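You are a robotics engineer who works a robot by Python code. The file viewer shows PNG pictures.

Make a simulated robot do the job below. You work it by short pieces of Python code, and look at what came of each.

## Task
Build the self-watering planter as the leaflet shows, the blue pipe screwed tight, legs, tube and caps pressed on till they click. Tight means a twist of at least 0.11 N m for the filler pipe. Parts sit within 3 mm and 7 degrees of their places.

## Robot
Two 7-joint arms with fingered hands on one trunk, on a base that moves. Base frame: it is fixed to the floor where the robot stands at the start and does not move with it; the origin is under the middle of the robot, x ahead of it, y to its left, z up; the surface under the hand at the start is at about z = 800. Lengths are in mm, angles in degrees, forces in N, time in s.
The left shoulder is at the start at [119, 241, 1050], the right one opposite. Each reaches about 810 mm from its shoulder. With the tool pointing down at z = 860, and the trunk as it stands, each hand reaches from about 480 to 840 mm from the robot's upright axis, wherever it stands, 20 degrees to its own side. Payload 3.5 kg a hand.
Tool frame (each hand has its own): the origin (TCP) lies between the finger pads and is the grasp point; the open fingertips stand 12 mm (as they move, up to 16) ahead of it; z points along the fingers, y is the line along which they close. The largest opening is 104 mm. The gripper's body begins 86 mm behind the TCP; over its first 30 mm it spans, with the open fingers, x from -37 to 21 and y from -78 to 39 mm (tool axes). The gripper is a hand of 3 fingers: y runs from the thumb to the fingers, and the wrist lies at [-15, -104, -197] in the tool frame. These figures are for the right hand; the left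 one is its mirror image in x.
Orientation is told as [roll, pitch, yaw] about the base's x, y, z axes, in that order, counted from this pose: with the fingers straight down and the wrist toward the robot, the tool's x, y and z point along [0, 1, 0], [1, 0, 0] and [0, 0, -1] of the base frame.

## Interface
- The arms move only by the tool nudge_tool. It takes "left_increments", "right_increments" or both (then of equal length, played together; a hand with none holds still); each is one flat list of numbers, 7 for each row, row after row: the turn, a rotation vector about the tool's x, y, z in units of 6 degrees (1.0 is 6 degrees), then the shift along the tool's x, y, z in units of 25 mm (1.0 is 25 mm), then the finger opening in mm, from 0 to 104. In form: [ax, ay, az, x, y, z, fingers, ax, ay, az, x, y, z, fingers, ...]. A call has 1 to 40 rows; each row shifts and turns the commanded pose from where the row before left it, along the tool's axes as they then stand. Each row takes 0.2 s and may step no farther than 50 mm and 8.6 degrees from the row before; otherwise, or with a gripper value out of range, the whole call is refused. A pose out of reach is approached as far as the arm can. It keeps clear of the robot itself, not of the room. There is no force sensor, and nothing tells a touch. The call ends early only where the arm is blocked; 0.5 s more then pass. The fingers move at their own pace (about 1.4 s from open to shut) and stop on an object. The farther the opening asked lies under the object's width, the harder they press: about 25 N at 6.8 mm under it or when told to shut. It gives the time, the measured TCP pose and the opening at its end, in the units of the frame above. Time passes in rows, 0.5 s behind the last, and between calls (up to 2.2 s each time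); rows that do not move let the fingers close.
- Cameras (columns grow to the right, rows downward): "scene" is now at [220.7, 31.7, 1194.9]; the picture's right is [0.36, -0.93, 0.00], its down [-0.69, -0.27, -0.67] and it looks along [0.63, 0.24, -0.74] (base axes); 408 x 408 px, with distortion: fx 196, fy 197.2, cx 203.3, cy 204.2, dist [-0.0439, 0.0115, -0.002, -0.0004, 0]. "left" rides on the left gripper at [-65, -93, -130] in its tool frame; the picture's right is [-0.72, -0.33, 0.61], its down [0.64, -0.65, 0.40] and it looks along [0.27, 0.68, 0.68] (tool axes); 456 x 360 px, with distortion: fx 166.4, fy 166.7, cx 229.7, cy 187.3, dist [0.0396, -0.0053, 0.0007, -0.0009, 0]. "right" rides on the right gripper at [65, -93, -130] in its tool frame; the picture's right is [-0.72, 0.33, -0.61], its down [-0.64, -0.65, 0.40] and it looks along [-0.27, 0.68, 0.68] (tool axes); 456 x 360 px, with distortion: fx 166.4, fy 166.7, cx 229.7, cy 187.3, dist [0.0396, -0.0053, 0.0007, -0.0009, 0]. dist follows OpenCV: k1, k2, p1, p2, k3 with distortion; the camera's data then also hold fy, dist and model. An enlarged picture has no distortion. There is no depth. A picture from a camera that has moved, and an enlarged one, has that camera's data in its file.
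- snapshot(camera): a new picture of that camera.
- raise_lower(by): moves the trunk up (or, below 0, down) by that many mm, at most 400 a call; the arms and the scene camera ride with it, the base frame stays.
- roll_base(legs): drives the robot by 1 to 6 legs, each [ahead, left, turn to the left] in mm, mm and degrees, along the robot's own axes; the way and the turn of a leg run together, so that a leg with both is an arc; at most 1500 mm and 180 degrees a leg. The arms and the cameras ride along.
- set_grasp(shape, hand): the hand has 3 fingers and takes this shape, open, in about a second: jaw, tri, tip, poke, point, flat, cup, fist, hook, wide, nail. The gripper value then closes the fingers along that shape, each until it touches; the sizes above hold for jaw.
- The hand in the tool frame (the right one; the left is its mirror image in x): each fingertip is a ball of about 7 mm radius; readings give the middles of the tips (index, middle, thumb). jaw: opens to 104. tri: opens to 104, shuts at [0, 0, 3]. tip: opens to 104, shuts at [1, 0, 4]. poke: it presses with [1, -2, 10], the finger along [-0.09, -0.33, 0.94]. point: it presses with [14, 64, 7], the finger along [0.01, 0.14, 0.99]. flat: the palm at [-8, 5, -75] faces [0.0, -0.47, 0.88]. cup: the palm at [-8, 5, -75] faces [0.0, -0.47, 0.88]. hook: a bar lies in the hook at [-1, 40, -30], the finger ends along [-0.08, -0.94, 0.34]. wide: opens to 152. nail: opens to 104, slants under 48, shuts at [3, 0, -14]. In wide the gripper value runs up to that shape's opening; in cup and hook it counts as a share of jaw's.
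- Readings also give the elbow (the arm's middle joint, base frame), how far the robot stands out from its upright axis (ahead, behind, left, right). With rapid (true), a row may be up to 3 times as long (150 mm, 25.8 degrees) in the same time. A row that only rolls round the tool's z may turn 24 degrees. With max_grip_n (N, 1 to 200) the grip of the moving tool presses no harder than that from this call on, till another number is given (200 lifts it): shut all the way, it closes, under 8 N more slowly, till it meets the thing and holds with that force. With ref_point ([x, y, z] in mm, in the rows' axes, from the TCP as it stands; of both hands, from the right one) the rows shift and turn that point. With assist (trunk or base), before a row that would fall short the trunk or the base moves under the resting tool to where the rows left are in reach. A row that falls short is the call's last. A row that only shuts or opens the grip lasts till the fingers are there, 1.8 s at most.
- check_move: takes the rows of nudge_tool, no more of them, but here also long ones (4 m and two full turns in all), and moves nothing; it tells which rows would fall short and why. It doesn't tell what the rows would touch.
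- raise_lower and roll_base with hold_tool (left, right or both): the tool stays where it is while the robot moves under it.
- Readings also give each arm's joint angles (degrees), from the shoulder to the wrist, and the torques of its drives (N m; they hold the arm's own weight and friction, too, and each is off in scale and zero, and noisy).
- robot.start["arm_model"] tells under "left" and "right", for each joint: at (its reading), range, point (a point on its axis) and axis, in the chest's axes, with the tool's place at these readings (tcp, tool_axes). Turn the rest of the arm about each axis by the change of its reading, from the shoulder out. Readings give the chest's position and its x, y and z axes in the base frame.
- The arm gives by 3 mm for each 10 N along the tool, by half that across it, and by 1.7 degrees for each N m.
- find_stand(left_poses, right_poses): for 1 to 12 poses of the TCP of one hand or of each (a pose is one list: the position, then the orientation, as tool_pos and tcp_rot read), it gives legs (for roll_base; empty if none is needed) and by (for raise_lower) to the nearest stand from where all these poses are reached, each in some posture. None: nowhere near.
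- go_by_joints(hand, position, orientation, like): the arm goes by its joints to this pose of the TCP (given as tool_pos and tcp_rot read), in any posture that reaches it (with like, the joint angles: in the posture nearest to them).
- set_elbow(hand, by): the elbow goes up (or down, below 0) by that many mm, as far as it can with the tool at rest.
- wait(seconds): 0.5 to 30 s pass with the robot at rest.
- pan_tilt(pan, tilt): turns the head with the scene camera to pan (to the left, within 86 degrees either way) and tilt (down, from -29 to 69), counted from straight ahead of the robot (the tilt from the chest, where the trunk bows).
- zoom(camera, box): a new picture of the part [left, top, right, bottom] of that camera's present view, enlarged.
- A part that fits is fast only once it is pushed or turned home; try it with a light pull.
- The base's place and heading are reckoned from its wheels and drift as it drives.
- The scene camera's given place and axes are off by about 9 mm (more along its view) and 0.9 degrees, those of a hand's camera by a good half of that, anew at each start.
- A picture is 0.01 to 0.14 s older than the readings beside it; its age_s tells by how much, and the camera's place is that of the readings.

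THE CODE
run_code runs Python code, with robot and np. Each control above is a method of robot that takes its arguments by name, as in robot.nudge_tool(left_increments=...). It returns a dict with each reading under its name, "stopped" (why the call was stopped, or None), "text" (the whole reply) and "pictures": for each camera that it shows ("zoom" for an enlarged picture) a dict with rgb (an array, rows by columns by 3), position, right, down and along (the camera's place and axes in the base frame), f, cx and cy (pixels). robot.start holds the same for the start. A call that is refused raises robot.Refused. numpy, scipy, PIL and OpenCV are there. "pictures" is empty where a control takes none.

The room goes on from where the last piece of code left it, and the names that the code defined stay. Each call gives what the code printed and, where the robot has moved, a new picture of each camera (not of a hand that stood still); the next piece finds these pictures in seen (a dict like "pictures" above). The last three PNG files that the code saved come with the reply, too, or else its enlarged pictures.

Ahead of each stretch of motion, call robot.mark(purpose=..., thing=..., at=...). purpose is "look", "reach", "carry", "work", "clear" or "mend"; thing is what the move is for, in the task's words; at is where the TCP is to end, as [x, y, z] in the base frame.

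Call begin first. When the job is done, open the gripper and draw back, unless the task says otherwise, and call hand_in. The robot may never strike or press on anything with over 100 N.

Request:
begin()

```text
The code runs in /workdir/runs/start0.
time: 0.0
left_tool_pos: [449.6, 346.1, 1039.6]
left_tcp_rot: [0.0, 0.0, 0.0]
left_width: 103.9
left_shape: jaw
left_fingertips: [[-5.9, 58.1, 3.2], [10.5, 59.2, 3.7], [-0.6, -59.4, 2.2]]
left_joint angles: [82.0, 65.8, -14.6, 125.5, 81.2, -115.2, 42.7]
left_joint torques: [5.77, 1.85, 4.74, -0.92, -0.4, 0.58, 0.1]
left_elbow: [251.8, 515.2, 1021.7]
right_tool_pos: [553.0, -36.8, 1140.9]
right_tcp_rot: [0.0, 0.0, -0.1]
right_width: 103.7
right_shape: jaw
right_fingertips: [[6.8, 58.4, 2.9], [-11.1, 59.3, 4.2], [0.3, -58.7, 1.7]]
right_joint angles: [125.5, 9.4, -57.3, 81.6, 66.3, -115.2, 61.7]
right_joint torques: [9.91, 1.97, 4.13, -0.24, -0.24, 0.33, 0.03]
right_elbow: [397.8, -265.4, 1164.3]
trunk travel left (down, up): [-150.0, 604.0]
robot x, y, heading: [-1.4, 2.6, 0.0]
stands out: [630.0, 240.0, 589.0, 339.0]
chest position: [99.9, -0.7, 1055.6]
chest axes: [[0.9606, 0.0, -0.2779], [0.0, 1.0, 0.0], [0.2779, 0.0, 0.9606]]
head pan, tilt: [21.2, 47.6]
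at 0 s; pictures: scene, right, left
```

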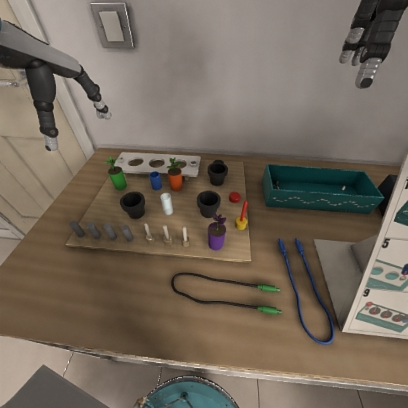

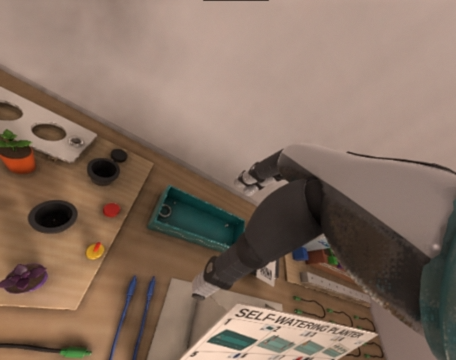

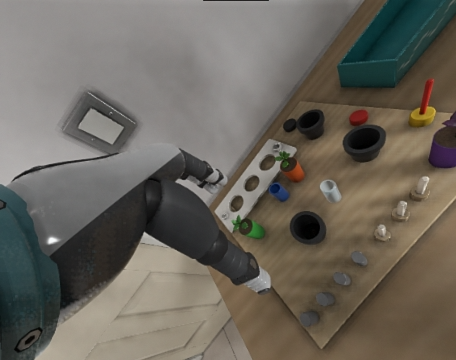

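```python
import numpy as np, cv2, json
from PIL import Image
s=robot.start
print({k:v for k,v in s.items() if k not in ('pictures','text')})
for k,v in s['pictures'].items(): print(k,{a:b for a,b in v.items() if a!='rgb'})
def save(p,name): Image.fromarray(p['rgb']).save(name)
z=robot.zoom(camera='scene',box=[60,130,270,290]); 
print(z['text']); print({a:b for a,b in z['pictures']['zoom'].items() if a!='rgb'}, z['pictures']['zoom']['rgb'].shape)
z=robot.zoom(camera='scene',box=[250,140,408,350])
z=robot.zoom(camera='right',box=[180,270,400,360])
```

```text
{'stopped': None, 'time': 0.0, 'left_tool_pos': [449.6, 346.1, 1039.6], 'left_tcp_rot': [0.0, 0.0, 0.0], 'left_width': 103.9, 'left_shape': 'jaw', 'left_fingertips': [[-5.9, 58.1, 3.2], [10.5, 59.2, 3.7], [-0.6, -59.4, 2.2]], 'left_joint angles': [82.0, 65.8, -14.6, 125.5, 81.2, -115.2, 42.7], 'left_joint torques': [5.77, 1.85, 4.74, -0.92, -0.4, 0.58, 0.1], 'left_elbow': [251.8, 515.2, 1021.7], 'right_tool_pos': [553.0, -36.8, 1140.9], 'right_tcp_rot': [0.0, 0.0, -0.1], 'right_width': 103.7, 'right_shape': 'jaw', 'right_fingertips': [[6.8, 58.4, 2.9], [-11.1, 59.3, 4.2], [0.3, -58.7, 1.7]], 'right_joint angles': [125.5, 9.4, -57.3, 81.6, 66.3, -115.2, 61.7], 'right_joint torques': [9.91, 1.97, 4.13, -0.24, -0.24, 0.33, 0.03], 'right_elbow': [397.8, -265.4, 1164.3], 'trunk travel left (down, up)': [-150.0, 604.0], 'robot x, y, heading': [-1.4, 2.6, 0.0], 'stands out': [630.0, 240.0, 589.0, 339.0], 'chest position': [99.9, -0.7, 1055.6], 'chest axes': [[0.9606, 0.0, -0.2779], [0.0, 1.0, 0.0], [0.2779, 0.0, 0.9606]], 'head pan, tilt': [21.2, 47.6], 'arm_model': {'left': {'at': [82.02, 65.78, -14.61, 125.51, 81.23, -115.17, 42.71], 'range': [[-66.0, 170.0], [-23.0, 147.0], [-147.0, 147.0], [2.0, 144.0], [-164.0, 164.0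], [-115.0, 115.0], [-172.0, 172.0]], 'point': [[20.0, 173.5, 0.0], [20.0, 240.5, 0.0], [56.8, 323.0, -5.2], [152.9, 512.6, 9.4], [173.7, 477.5, 93.7], [184.9, 361.3, 242.7], [228.9, 361.3, 209.7]], 'axis': [[0.0, -1.0, 0.0], [0.1389, 0.0, 0.9903], [-0.4063, -0.912, 0.057], [0.8389, -0.397, -0.3723], [-0.0588, 0.614, -0.7871], [-0.4069, -0.7347, -0.5427], [-0.8, -0.0001, 0.6]], 'slides': [False, False, False, False, False, False, False], 'tcp': [340.0, 346.2, 82.2], 'tool_axes': [[-0.0001, 1.0, 0.0001], [0.9606, 0.0001, 0.2779], [0.2779, 0.0001, -0.9606]]}, 'right': {'at': [125.54, 9.4, -57.29, 81.59, 66.28, -115.17, 61.74], 'range': [[-66.0, 170.0], [-23.0, 147.0], [-147.0, 147.0], [2.0, 144.0], [-164.0, 164.0], [-115.0, 115.0], [-172.0, 172.0]], 'point': [[20.0, -173.5, 0.0], [20.0, -240.5, 0.0], [92.6, -255.3, 51.9], [256.3, -265.9, 187.9], [272.6, -203.0, 255.3], [256.9, -52.1, 368.5], [300.9, -52.1, 335.5]], 'axis': [[0.0, -1.0, 0.0], [0.5813, 0.0, -0.8137], [0.8027, -0.1633, 0.5735], [-0.561, -0.5331, 0.6333], [-0.0827, 0.7973, 0.5979], [0.5285, -0.4735, 0.7046], [0.7998, -0.0003, -0.6002]], 'slides': [False, False, False, False, False, False, False], 'tcp': [412.0, -37.1, 208.0], 'tool_axes': [[0.0003, 1.0, -0.0001], [0.9607, -0.0003, 0.2776], [0.2776, -0.0002, -0.9607]]}}}
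scene {'position': array([ 220.7,   31.7, 1194.9]), 'right': array([ 0.3616, -0.9323,  0.    ]), 'down': array([-0.6888, -0.2671, -0.6739]), 'along': array([ 0.6283,  0.2437, -0.7388]), 'f': 196.0, 'cx': 203.3, 'cy': 204.2, 'fy': 197.2, 'dist': array([-0.0439,  0.0115, -0.002 , -0.0004,  0.    ]), 'model': 'radial', 'age_s': 0.024}
right {'position': array([ 460.4,   28.6, 1270.4]), 'right': array([ 0.3262, -0.7186,  0.6142]), 'down': array([-0.6521, -0.6414, -0.4043]), 'along': array([ 0.6845, -0.2686, -0.6778]), 'f': 166.4, 'cx': 229.7, 'cy': 187.3, 'fy': 166.7, 'dist': array([ 0.0396, -0.0053,  0.0007, -0.0009,  0.    ]), 'model': 'radial', 'age_s': 0.029}
left {'position': array([ 355.5,  282.5, 1169.3]), 'right': array([-0.3259, -0.7188, -0.6142]), 'down': array([-0.6531,  0.6408, -0.4034]), 'along': array([ 0.6835,  0.2697, -0.6783]), 'f': 166.4, 'cx': 229.7, 'cy': 187.3, 'fy': 166.7, 'dist': array([ 0.0396, -0.0053,  0.0007, -0.0009,  0.    ]), 'model': 'radial', 'age_s': 0.026}
1.90 times; it has an f, cx and cy of its own
{'position': array([ 220.7,   31.7, 1194.9]), 'right': array([ 0.3616, -0.9323,  0.    ]), 'down': array([-0.6888, -0.2671, -0.6739]), 'along': array([ 0.6283,  0.2437, -0.7388]), 'f': 371.9, 'cx': 279.4, 'cy': 191.8, 'age_s': 0.024} (408, 408, 3)
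at 0 s; pictures: 002_zoom.png, 003_zoom.png, 004_zoom.png
```

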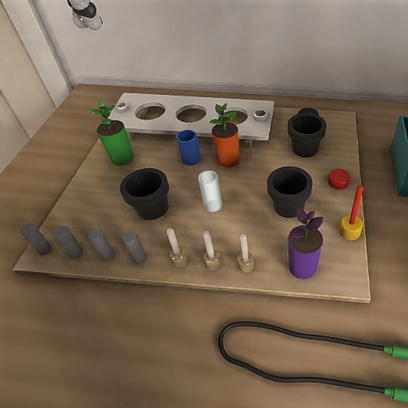

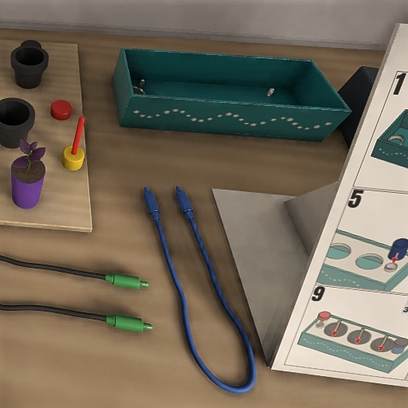

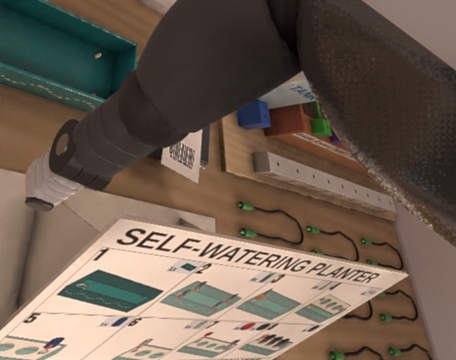

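```python
robot.mark(purpose='look',thing='leaflet',at=[553,-37,1141])
r=robot.pan_tilt(pan=-32,tilt=42)
print(r['text'])
```

```text
time: 1.6
left_tool_pos: [449.6, 346.1, 1039.6]
left_tcp_rot: [0.0, 0.0, 0.0]
left_width: 103.9
left_shape: jaw
left_fingertips: [[-5.9, 58.1, 3.2], [10.5, 59.2, 3.7], [-0.6, -59.4, 2.2]]
left_joint angles: [82.0, 65.8, -14.6, 125.5, 81.2, -115.2, 42.7]
left_joint torques: [5.73, 1.9, 4.78, -0.92, -0.4, 0.59, 0.08]
left_elbow: [251.8, 515.2, 1021.7]
right_tool_pos: [553.1, -36.8, 1140.9]
right_tcp_rot: [0.0, 0.0, -0.1]
right_width: 103.7
right_shape: jaw
right_fingertips: [[6.8, 58.4, 2.9], [-11.1, 59.3, 4.2], [0.3, -58.7, 1.7]]
right_joint angles: [125.5, 9.4, -57.3, 81.6, 66.3, -115.2, 61.7]
right_joint torques: [10.42, 2.28, 4.48, -0.29, -0.24, 0.33, -0.09]
right_elbow: [397.8, -265.4, 1164.3]
trunk travel left (down, up): [-150.0, 604.0]
robot x, y, heading: [-1.4, 2.6, 0.0]
stands out: [630.0, 240.0, 589.0, 339.0]
chest position: [100.0, -0.7, 1055.6]
chest axes: [[0.9606, 0.0, -0.2779], [0.0, 1.0, 0.0], [0.2779, 0.0, 0.9606]]
head pan, tilt: [-32.0, 42.1]
at 2 s; pictures: scene
```

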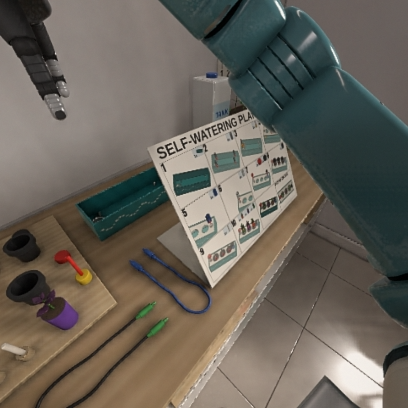

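```python
def Z(cam,box):
    z=robot.zoom(camera=cam,box=box); return z['pictures']['zoom']
a=Z('scene',[140,110,305,290]); b=Z('scene',[155,140,225,210]); c=Z('scene',[180,200,250,280])
```

```text
at 2 s; pictures: 007_zoom.png, 008_zoom.png, 009_zoom.png
```

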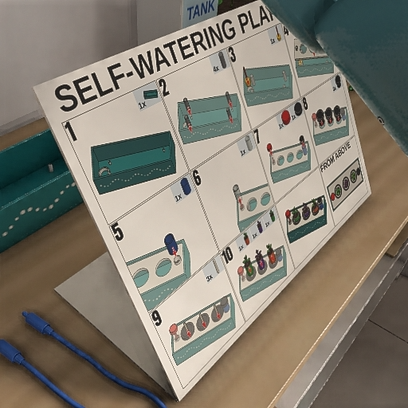

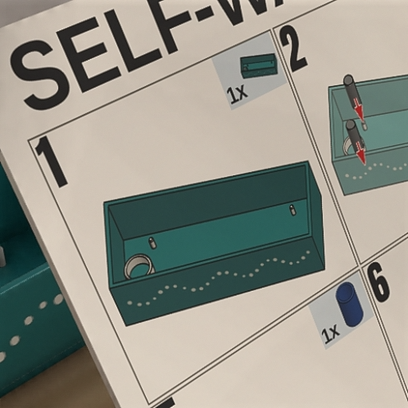

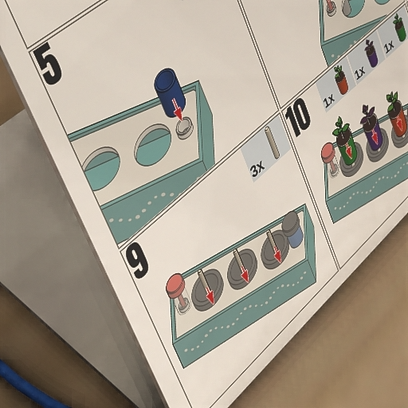

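```python
def ray(p,u,v):
    x=(u-p['cx'])/p['f']; y=(v-p['cy'])/p.get('fy',p['f'])
    if 'dist' in p:
        K=np.array([[p['f'],0,p['cx']],[0,p.get('fy',p['f']),p['cy']],[0,0,1.]])
        x,y=cv2.undistortPointsIter(np.array([[[u,v]]],float),K,np.array(p['dist'],float),None,None,(3,50,1e-9))[0,0] if hasattr(cv2,'undistortPointsIter') else cv2.undistortPoints(np.array([[[u,v]]],float),K,np.array(p['dist'],float))[0,0]
    d=np.array(p['right'])*x+np.array(p['down'])*y+np.array(p['along'])
    return d/np.linalg.norm(d)
def onz(p,u,v,z):
    d=ray(p,u,v); o=np.array(p['position']); return o+d*(z-o[2])/d[2]
def proj(p,P):
    P=np.asarray(P,float); q=P-np.array(p['position'])
    zz=q@np.array(p['along']); x=q@np.array(p['right'])/zz; y=q@np.array(p['down'])/zz
    if 'dist' in p:
        k1,k2,p1,p2,k3=p['dist']; r2=x*x+y*y; rad=1+k1*r2+k2*r2**2+k3*r2**3
        x,y=x*rad+2*p1*x*y+p2*(r2+2*x*x), y*rad+p1*(r2+2*y*y)+2*p2*x*y
    return np.stack([p['cx']+p['f']*x,p['cy']+p.get('fy',p['f'])*y],-1)
def tiles(cam,box,size=68,ov=8):
    out=[]
    l,t,r,b=box
    nx=max(1,int(np.ceil((r-l-ov)/(size-ov)))); ny=max(1,int(np.ceil((b-t-ov)/(size-ov))))
    for y in np.linspace(t,max(t,b-size),ny):
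        for x in np.linspace(l,max(l,r-size),nx):
            out.append(Z(cam,[int(x),int(y),int(x)+size,int(y)+size]))
    return out
def mosaic(T,P):
    # P: HxWx3 world points
    acc=np.zeros(P.shape[:2]+(3,)); W=np.zeros(P.shape[:2])
    for p in T:
        uv=proj(p,P).astype(np.float32); h,w=p['rgb'].shape[:2]
        wt=np.clip(np.minimum(np.minimum(uv[...,0],w-1-uv[...,0]),np.minimum(uv[...,1],h-1-uv[...,1])),0,None)**2
        im=cv2.remap(p['rgb'],uv[...,0],uv[...,1],cv2.INTER_CUBIC)
        acc+=im*wt[...,None]; W+=wt
    return (acc/np.maximum(W,1e-9)[...,None]).astype(np.uint8)
TL=tiles('scene',[145,95,305,292])
# leaflet corners in picture a
ca=[(34,86),(181,400),(371,192)]
BL=onz(a,181,400,800); BR=onz(a,371,192,800)
print(BL,BR)
ex=(BR-BL)/np.linalg.norm(BR-BL)
d=ray(a,34,86); o=np.array(a['position']); t=((BL-o)@ex)/(d@ex); TLc=o+t*d; print(TLc)
ey=BL-TLc
H=np.linalg.norm(ey); Wd=np.linalg.norm(BR-BL); print(H,Wd)
sc=3.5
gx,gy=np.meshgrid(np.arange(int(Wd*sc)+30)/sc,np.arange(int(H*sc))/sc)
P=TLc+gx[...,None]*ex+gy[...,None]*ey/H
im=mosaic(TL,P); Image.fromarray(im).save('leaf.png'); print(im.shape)
```

```text
[ 365.43201202 -165.23351037  800.        ] [ 472.84511666 -570.4084919   800.        ]
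[ 508.85905942 -127.21056928 1063.56882469]
302.4658448891427 419.1710160672144
(1058, 1497, 3)
at 2 s; pictures: leaf.png
```

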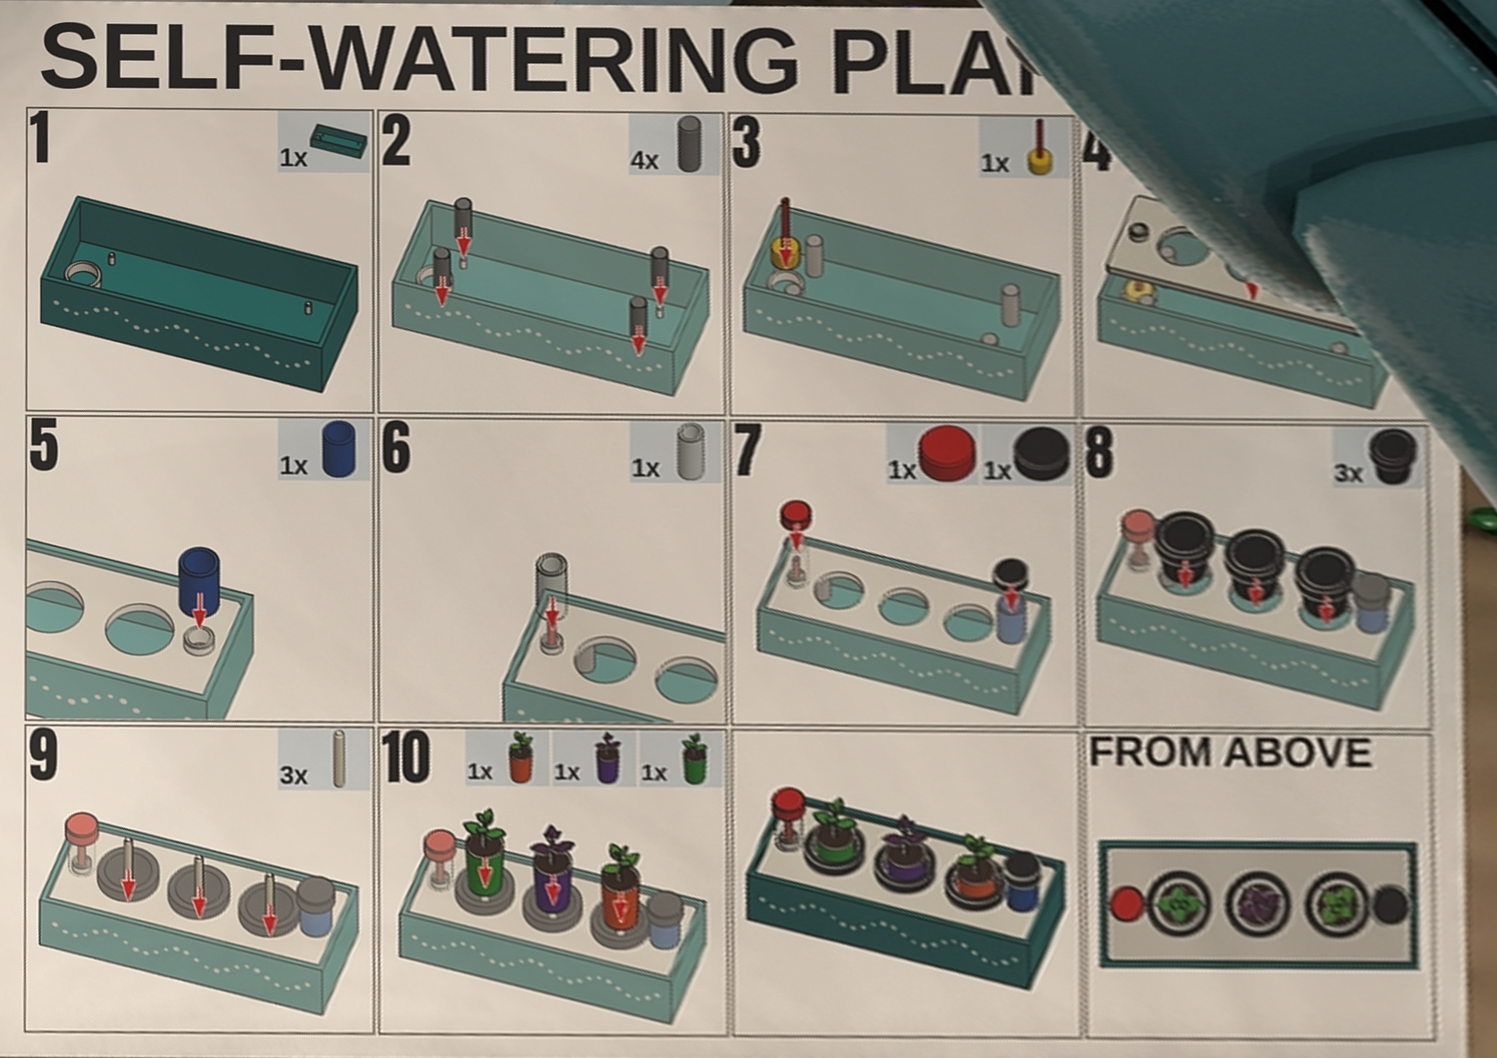

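```python
Z('right',[300,315,376,360])
robot.mark(purpose='look',thing='planter parts',at=[553,-37,1141])
r=robot.pan_tilt(pan=15,tilt=48)
Z('scene',[60,130,260,290])
Z('right',[140,170,260,265])
```

```text
at 3 s; pictures: scene, 022_zoom.png, 024_zoom.png, 025_zoom.png
```

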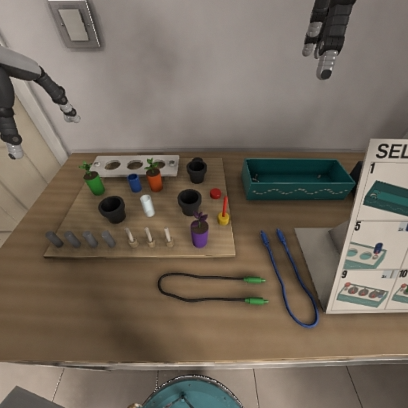

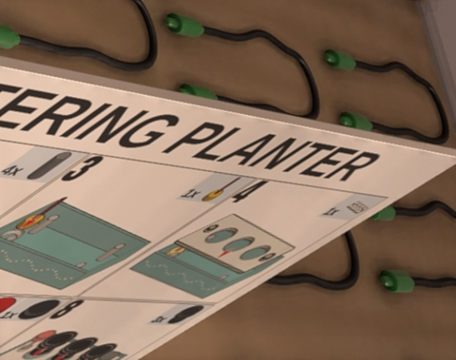

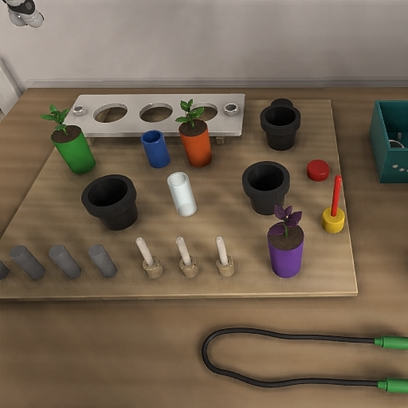

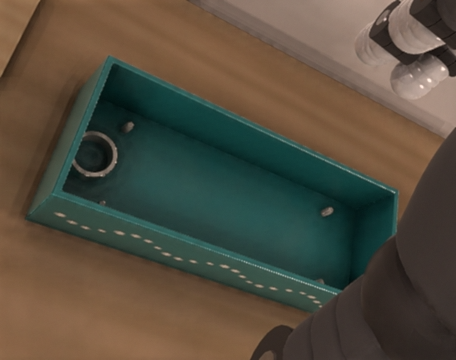

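```python
CUR={}
def snap(cam):
    CUR[cam]=robot.snapshot(camera=cam)['pictures'][cam]; return CUR[cam]
def virt(T,target,f,w,h,up=(0,0,1)):
    o=np.array(T[0]['position'],float); al=np.array(target,float)-o; al/=np.linalg.norm(al)
    r=np.cross(al,up); r/=np.linalg.norm(r); d=np.cross(al,r)
    p=dict(position=o,right=r,down=d,along=al,f=f,cx=w/2,cy=h/2)
    gx,gy=np.meshgrid(np.arange(w),np.arange(h))
    P=o+300*(al+((gx-w/2)/f)[...,None]*r+((gy-h/2)/f)[...,None]*d)
    p['rgb']=mosaic(T,P); return p
def tiles(cam,box,ov=8):
    W,H=(408,408) if cam=='scene' else (456,360)
    sx,sy=W//6,H//6
    l,t,r,b=box; l=max(l,0);t=max(t,0);r=min(r,W);b=min(b,H)
    nx=max(1,int(np.ceil((r-l-ov)/(sx-ov)))); ny=max(1,int(np.ceil((b-t-ov)/(sy-ov))))
    out=[]
    for y in np.linspace(t,max(t,b-sy),ny):
        for x in np.linspace(l,max(l,r-sx),nx):
            x=int(min(x,W-sx)); y_=int(min(y,H-sy))
            out.append(Z(cam,[x,y_,x+sx,y_+sy]))
    return out
TS0=tiles('scene',[35,140,370,265])
TL0=tiles('left',[205,0,456,355])
TR0=tiles('right',[0,80,255,310])
vs=virt(TS0,[590,330,810],1500,1400,900); save(vs,'vs.png')
vl=virt(TL0,[590,340,810],1150,1400,1000); save(vl,'vl.png')
vr=virt(TR0,[640,200,810],1400,1400,900,up=(1,0,0)); save(vr,'vr.png')
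```

```text
at 3 s; pictures: vs.png, vl.png, vr.png
```

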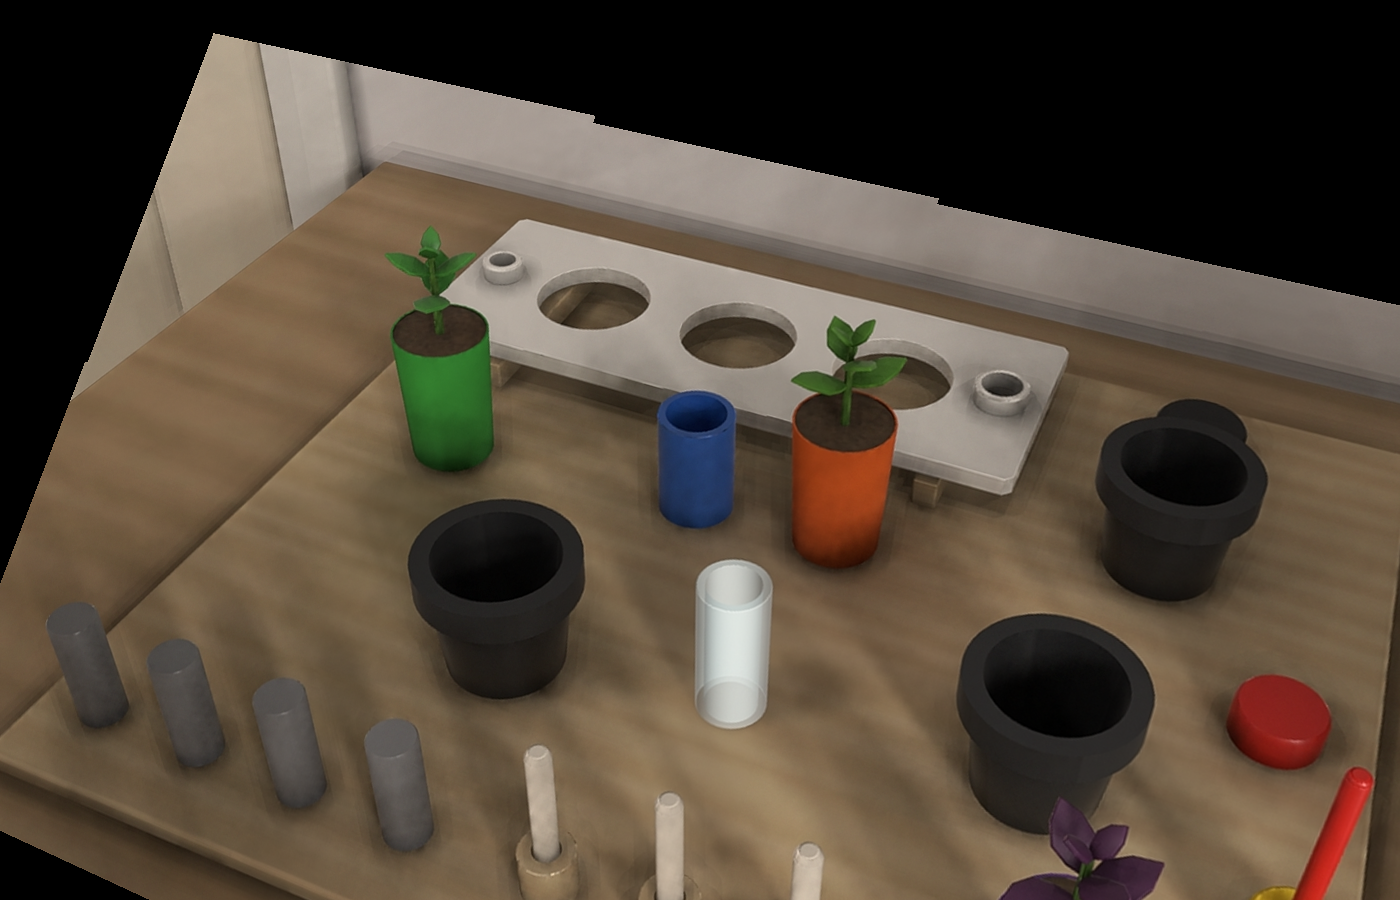

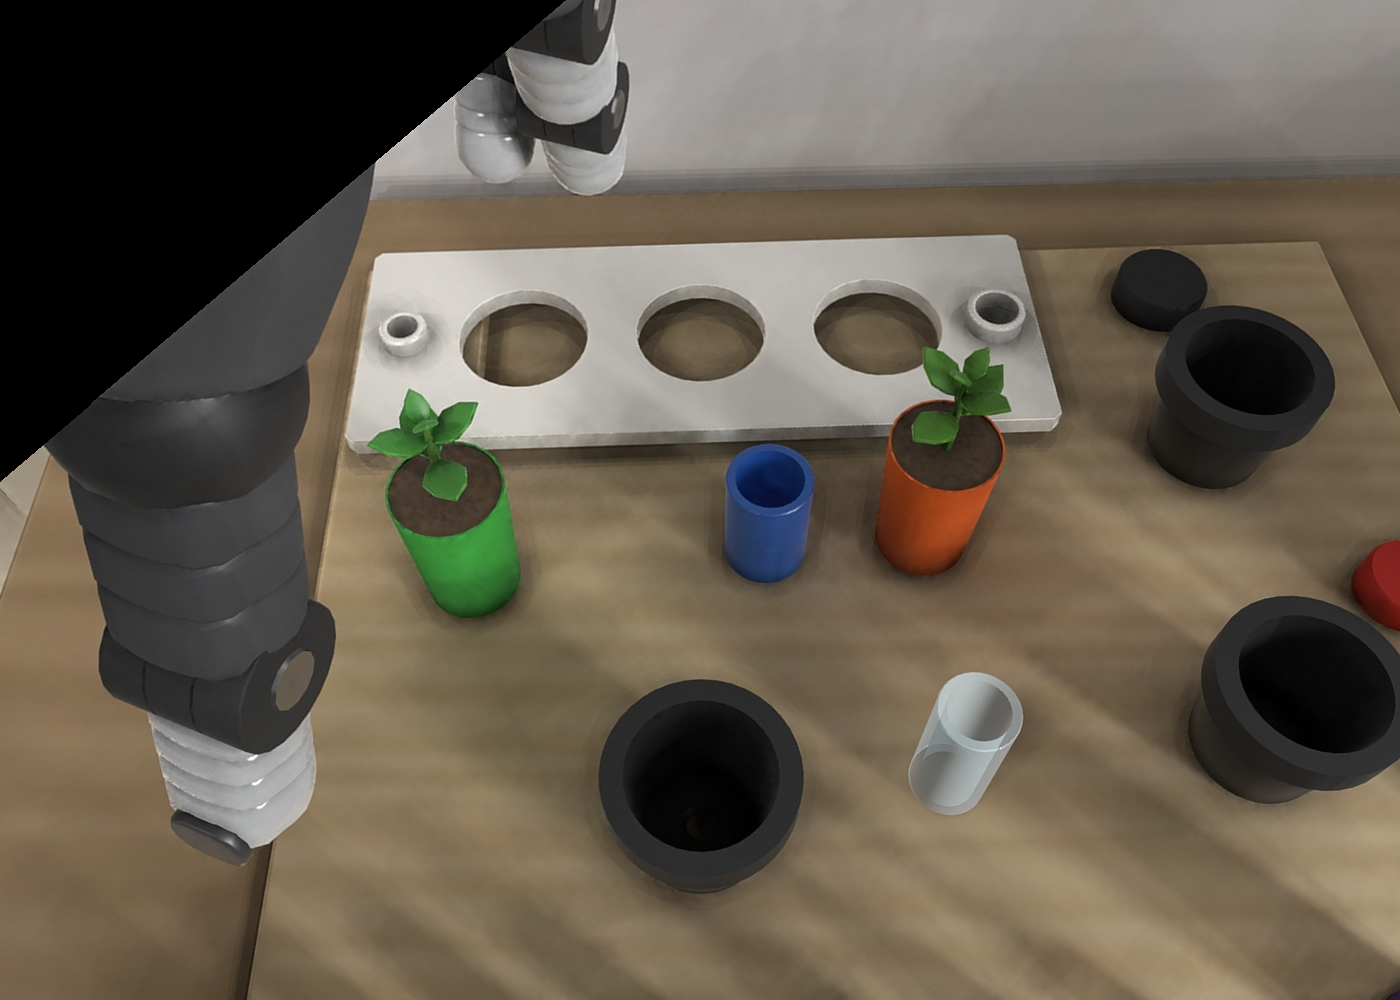

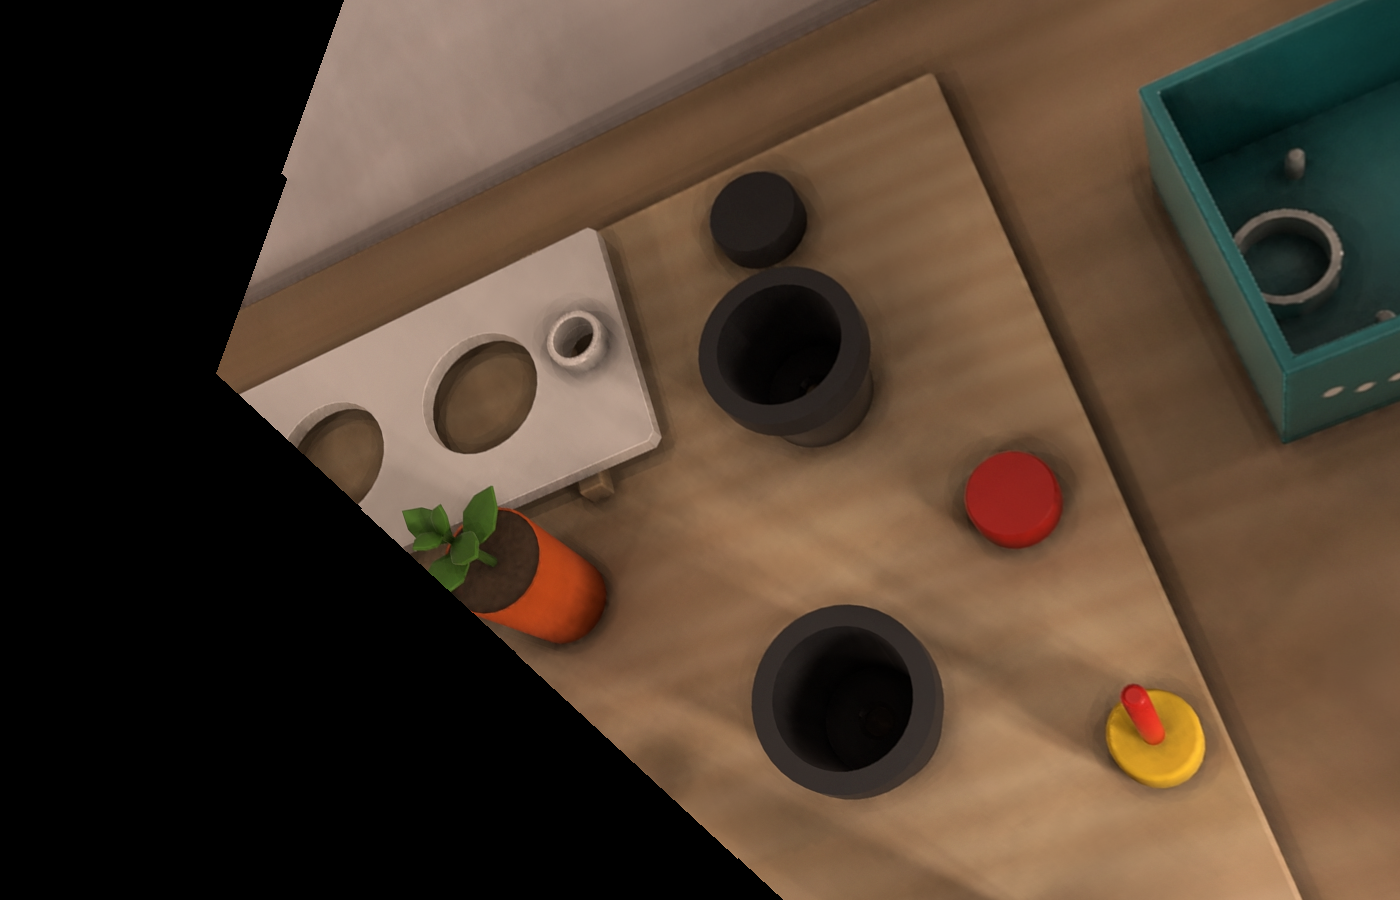

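```python
vs2=virt(TS0,[490,300,810],1150,1400,800,up=(0.3,0.08,1)); save(vs2,'vs2.png')
vl2=virt(TL0,[470,300,810],900,1400,900,up=(1,0.28,0)); save(vl2,'vl2.png')
vs3=virt(TS0,[690,-60,830],2200,1400,800); save(vs3,'vs3.png')
```

```text
at 3 s; pictures: vs2.png, vl2.png, vs3.png
```

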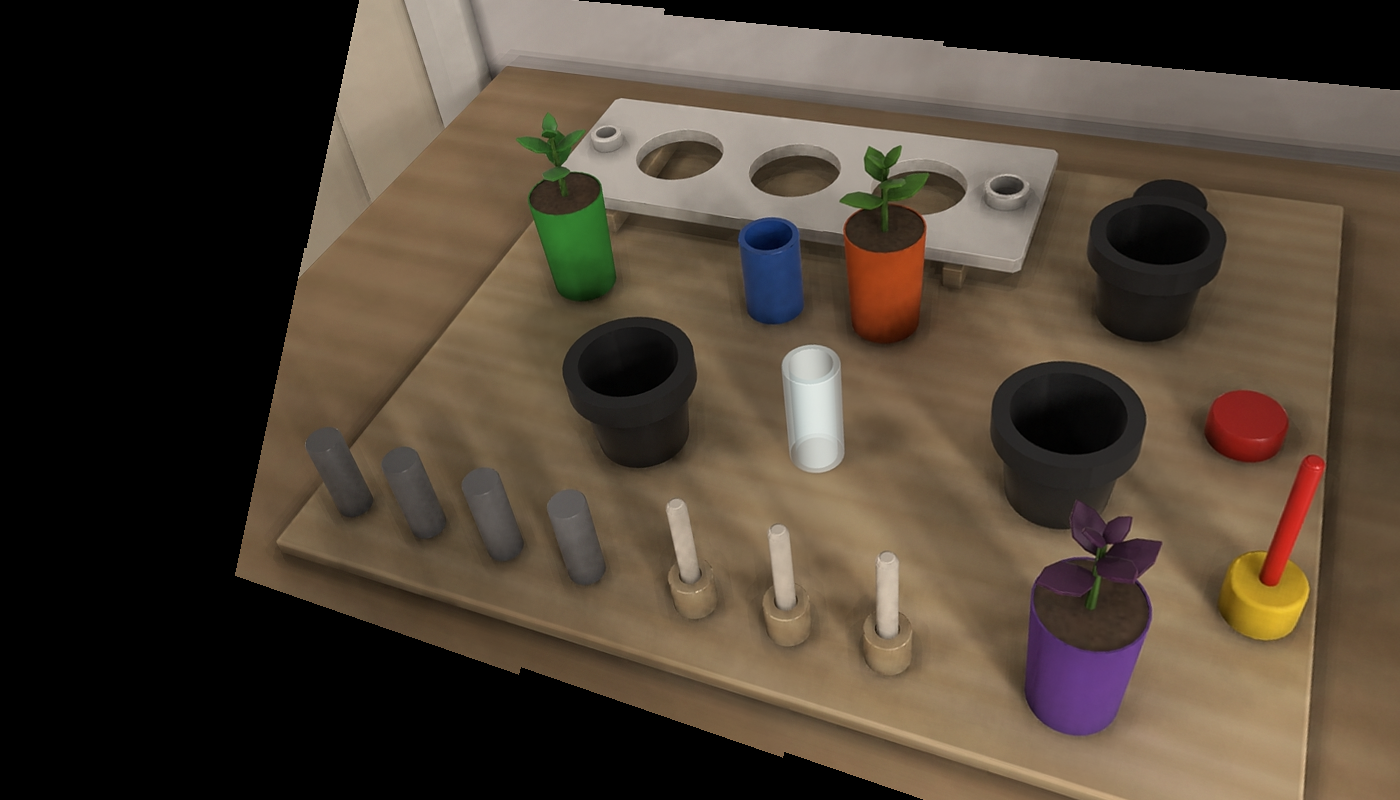

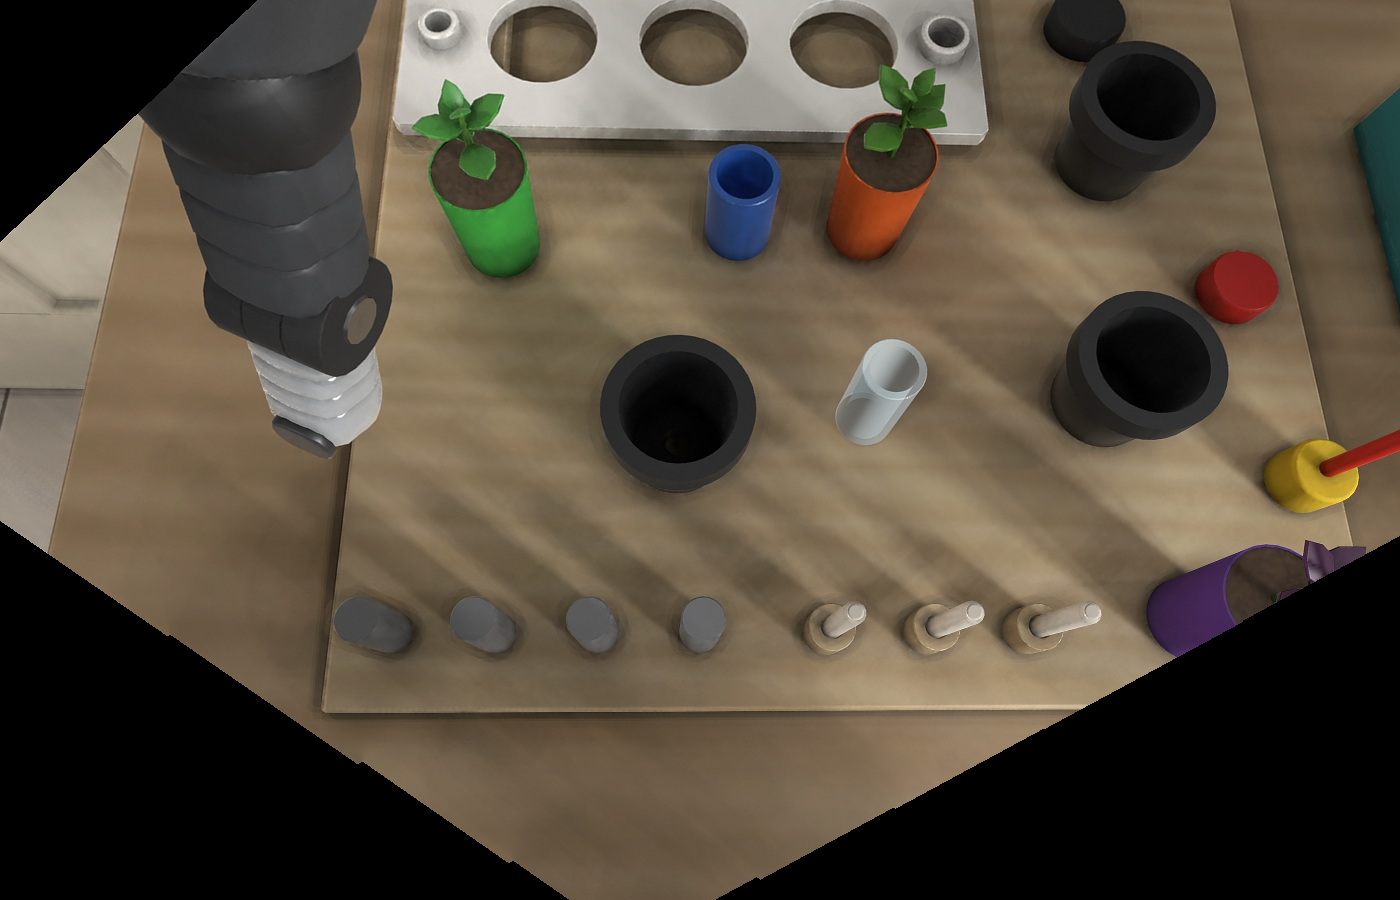

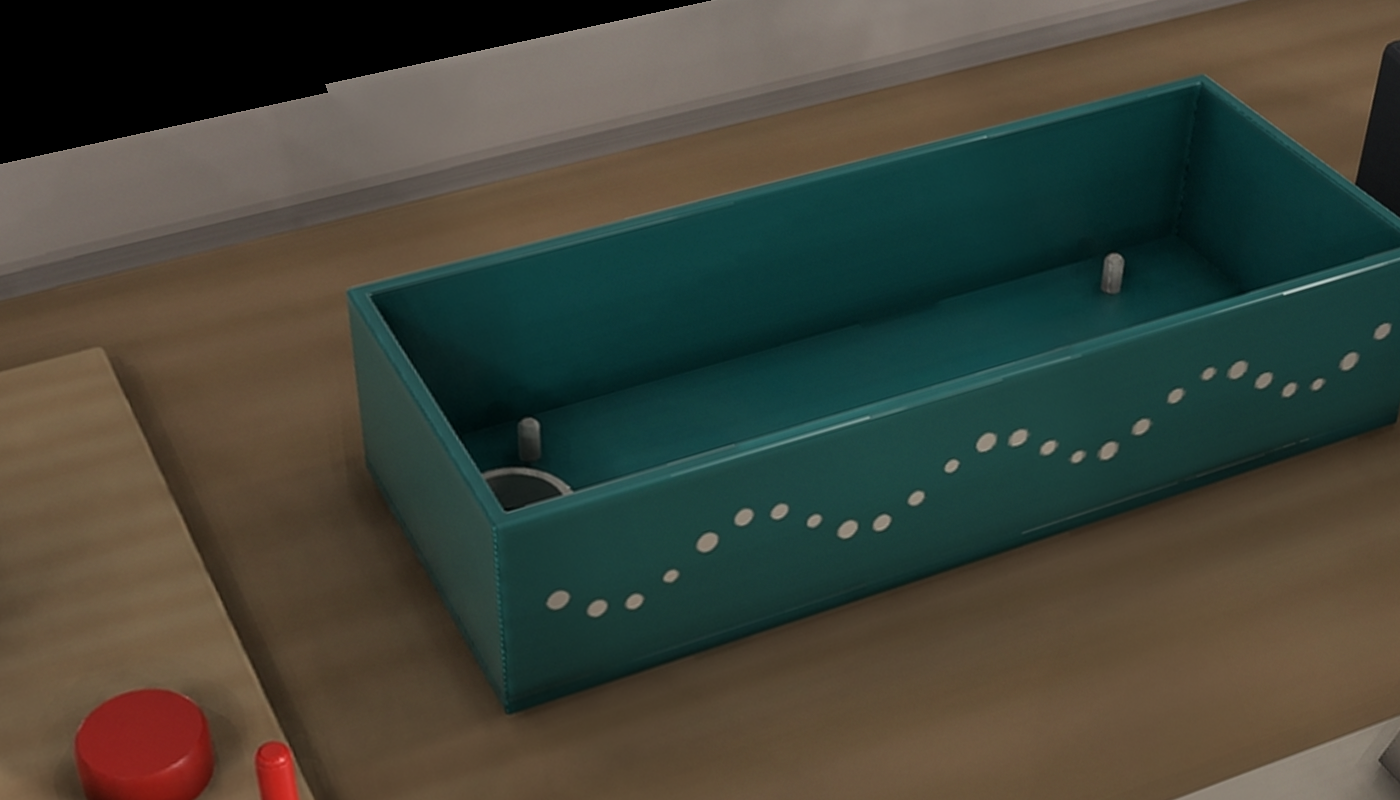

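```python
def tri(obs):
    A=np.zeros((3,3)); b=np.zeros(3); L=[]
    for p,(u,v) in obs:
        d=ray(p,u,v); o=np.array(p['position'],float); M=np.eye(3)-np.outer(d,d); A+=M; b+=M@o; L.append((M,o))
    X=np.linalg.solve(A,b); return X,[round(float(np.linalg.norm(M@(X-o))),1) for M,o in L]
O={
'colL':[(vs,(503,261)),(vl,(402,326))],
'colR':[(vs,(1002,385)),(vl,(996,309)),(vr,(573,339))],
'blue':[(vs,(696,412)),(vl,(770,479))],
'tube':[(vs,(734,583)),(vl,(980,711))],
'potA':[(vs,(496,560)),(vl,(701,777))],
'potB':[(vs,(1182,469)),(vl,(1245,366)),(vr,(780,342))],
'potC':[(vs,(1056,689)),(vl2,(1153,358)),(vr,(845,699))],
'red':[(vs,(1280,712)),(vl2,(1240,281)),(vr,(1012,495))],
'black':[(vl,(1160,283)),(vr,(756,214))],
'leg1':[(vs,(71,618)),(vl2,(357,620))],
'leg2':[(vs,(174,657)),(vl2,(474,620))],
'leg3':[(vs,(279,697)),(vl2,(589,620))],
'leg4':[(vs,(391,740)),(vl2,(703,619))],
'w1':[(vs,(537,752)),(vl2,(855,611))],
'w2':[(vs,(669,799)),(vl2,(973,611))],
'w3':[(vs,(808,850)),(vl2,(1091,612))],
'float':[(vs,(1358,777)),(vr,(1133,696))],
'green':[(vs,(440,331)),(vl,(446,488))],
'orange':[(vs,(845,421)),(vl,(946,445))],
'boardBR':[(vs2,(1342,206)),(vl,(1318,242)),(vr,(932,73))],
'boardFL':[(vs2,(277,541)),(vl2,(322,711))],
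'trBL':[(vs3,(348,291)),(vr,(1140,91))],
'trFL':[(vs3,(498,524)),(vr,(1283,367))],
'trFLb':[(vs3,(509,713)),(vr,(1286,442))],
'pegBL':[(vs3,(528,423)),(vr,(1296,155))],
}
np.set_printoptions(precision=1,suppress=True,linewidth=160)
for k,o in O.items(): print(k,*tri(o))
vr3=virt(TR0,[690,-40,830],2000,1400,800,up=(1,0.28,0)); save(vr3,'vr3.png')
vl3=virt(TL0,[690,-40,830],2200,1400,800); save(vl3,'vl3.png')
vs4=virt(TS0,[690,-90,830],1700,1400,800); save(vs4,'vs4.png')
```

```text
colL [621.2 469.4 833.5] [4.5, 4.5]
colR [683.8 244.4 833.7] [3.6, 5.0, 2.1]
blue [572.7 313.6 850.9] [3.9, 3.9]
tube [501.5 237.6 860.1] [3.7, 3.7]
potA [466.7 311.9 850.2] [4.0, 4.0]
potB [661.1 157.2 850.1] [4.1, 4.8, 1.5]
potC [538.  138.7 849.8] [4.4, 5.5, 1.8]
red [609.5  88.2 813.3] [4.3, 5.0, 2.0]
black [733.1 175.9 818.9] [3.1, 3.1]
leg1 [360.5 398.7 846.8] [4.3, 4.3]
leg2 [371.9 359.5 846.2] [4.0, 4.0]
leg3 [382.9 320.6 846.3] [4.0, 4.0]
leg4 [394.3 281.9 845.7] [4.1, 4.1]
w1 [408.6 233.2 864.9] [3.9, 3.9]
w2 [419.9 194.4 864.8] [3.7, 3.7]
w3 [430.7 155.3 865.1] [3.6, 3.6]
float [526.5  51.6 882.6] [1.1, 1.1]
green [535.6 413.1 863.5] [4.2, 4.2]
orange [591.5 258.8 862.9] [3.9, 3.9]
boardBR [787.6 106.4 804.5] [4.6, 5.2, 1.3]
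boardFL [325.4 415.  800. ] [4.3, 4.3]
trBL [732.2  30.5 848.2] [0.7, 0.7]
trFL [628.2  -0.1 847.2] [0.6, 0.6]
trFLb [625.3  -0.5 785.8] [1.8, 1.8]
pegBL [724.3 -17.  801.8] [1.4, 1.4]
at 3 s; pictures: vr3.png, vl3.png, vs4.png
```

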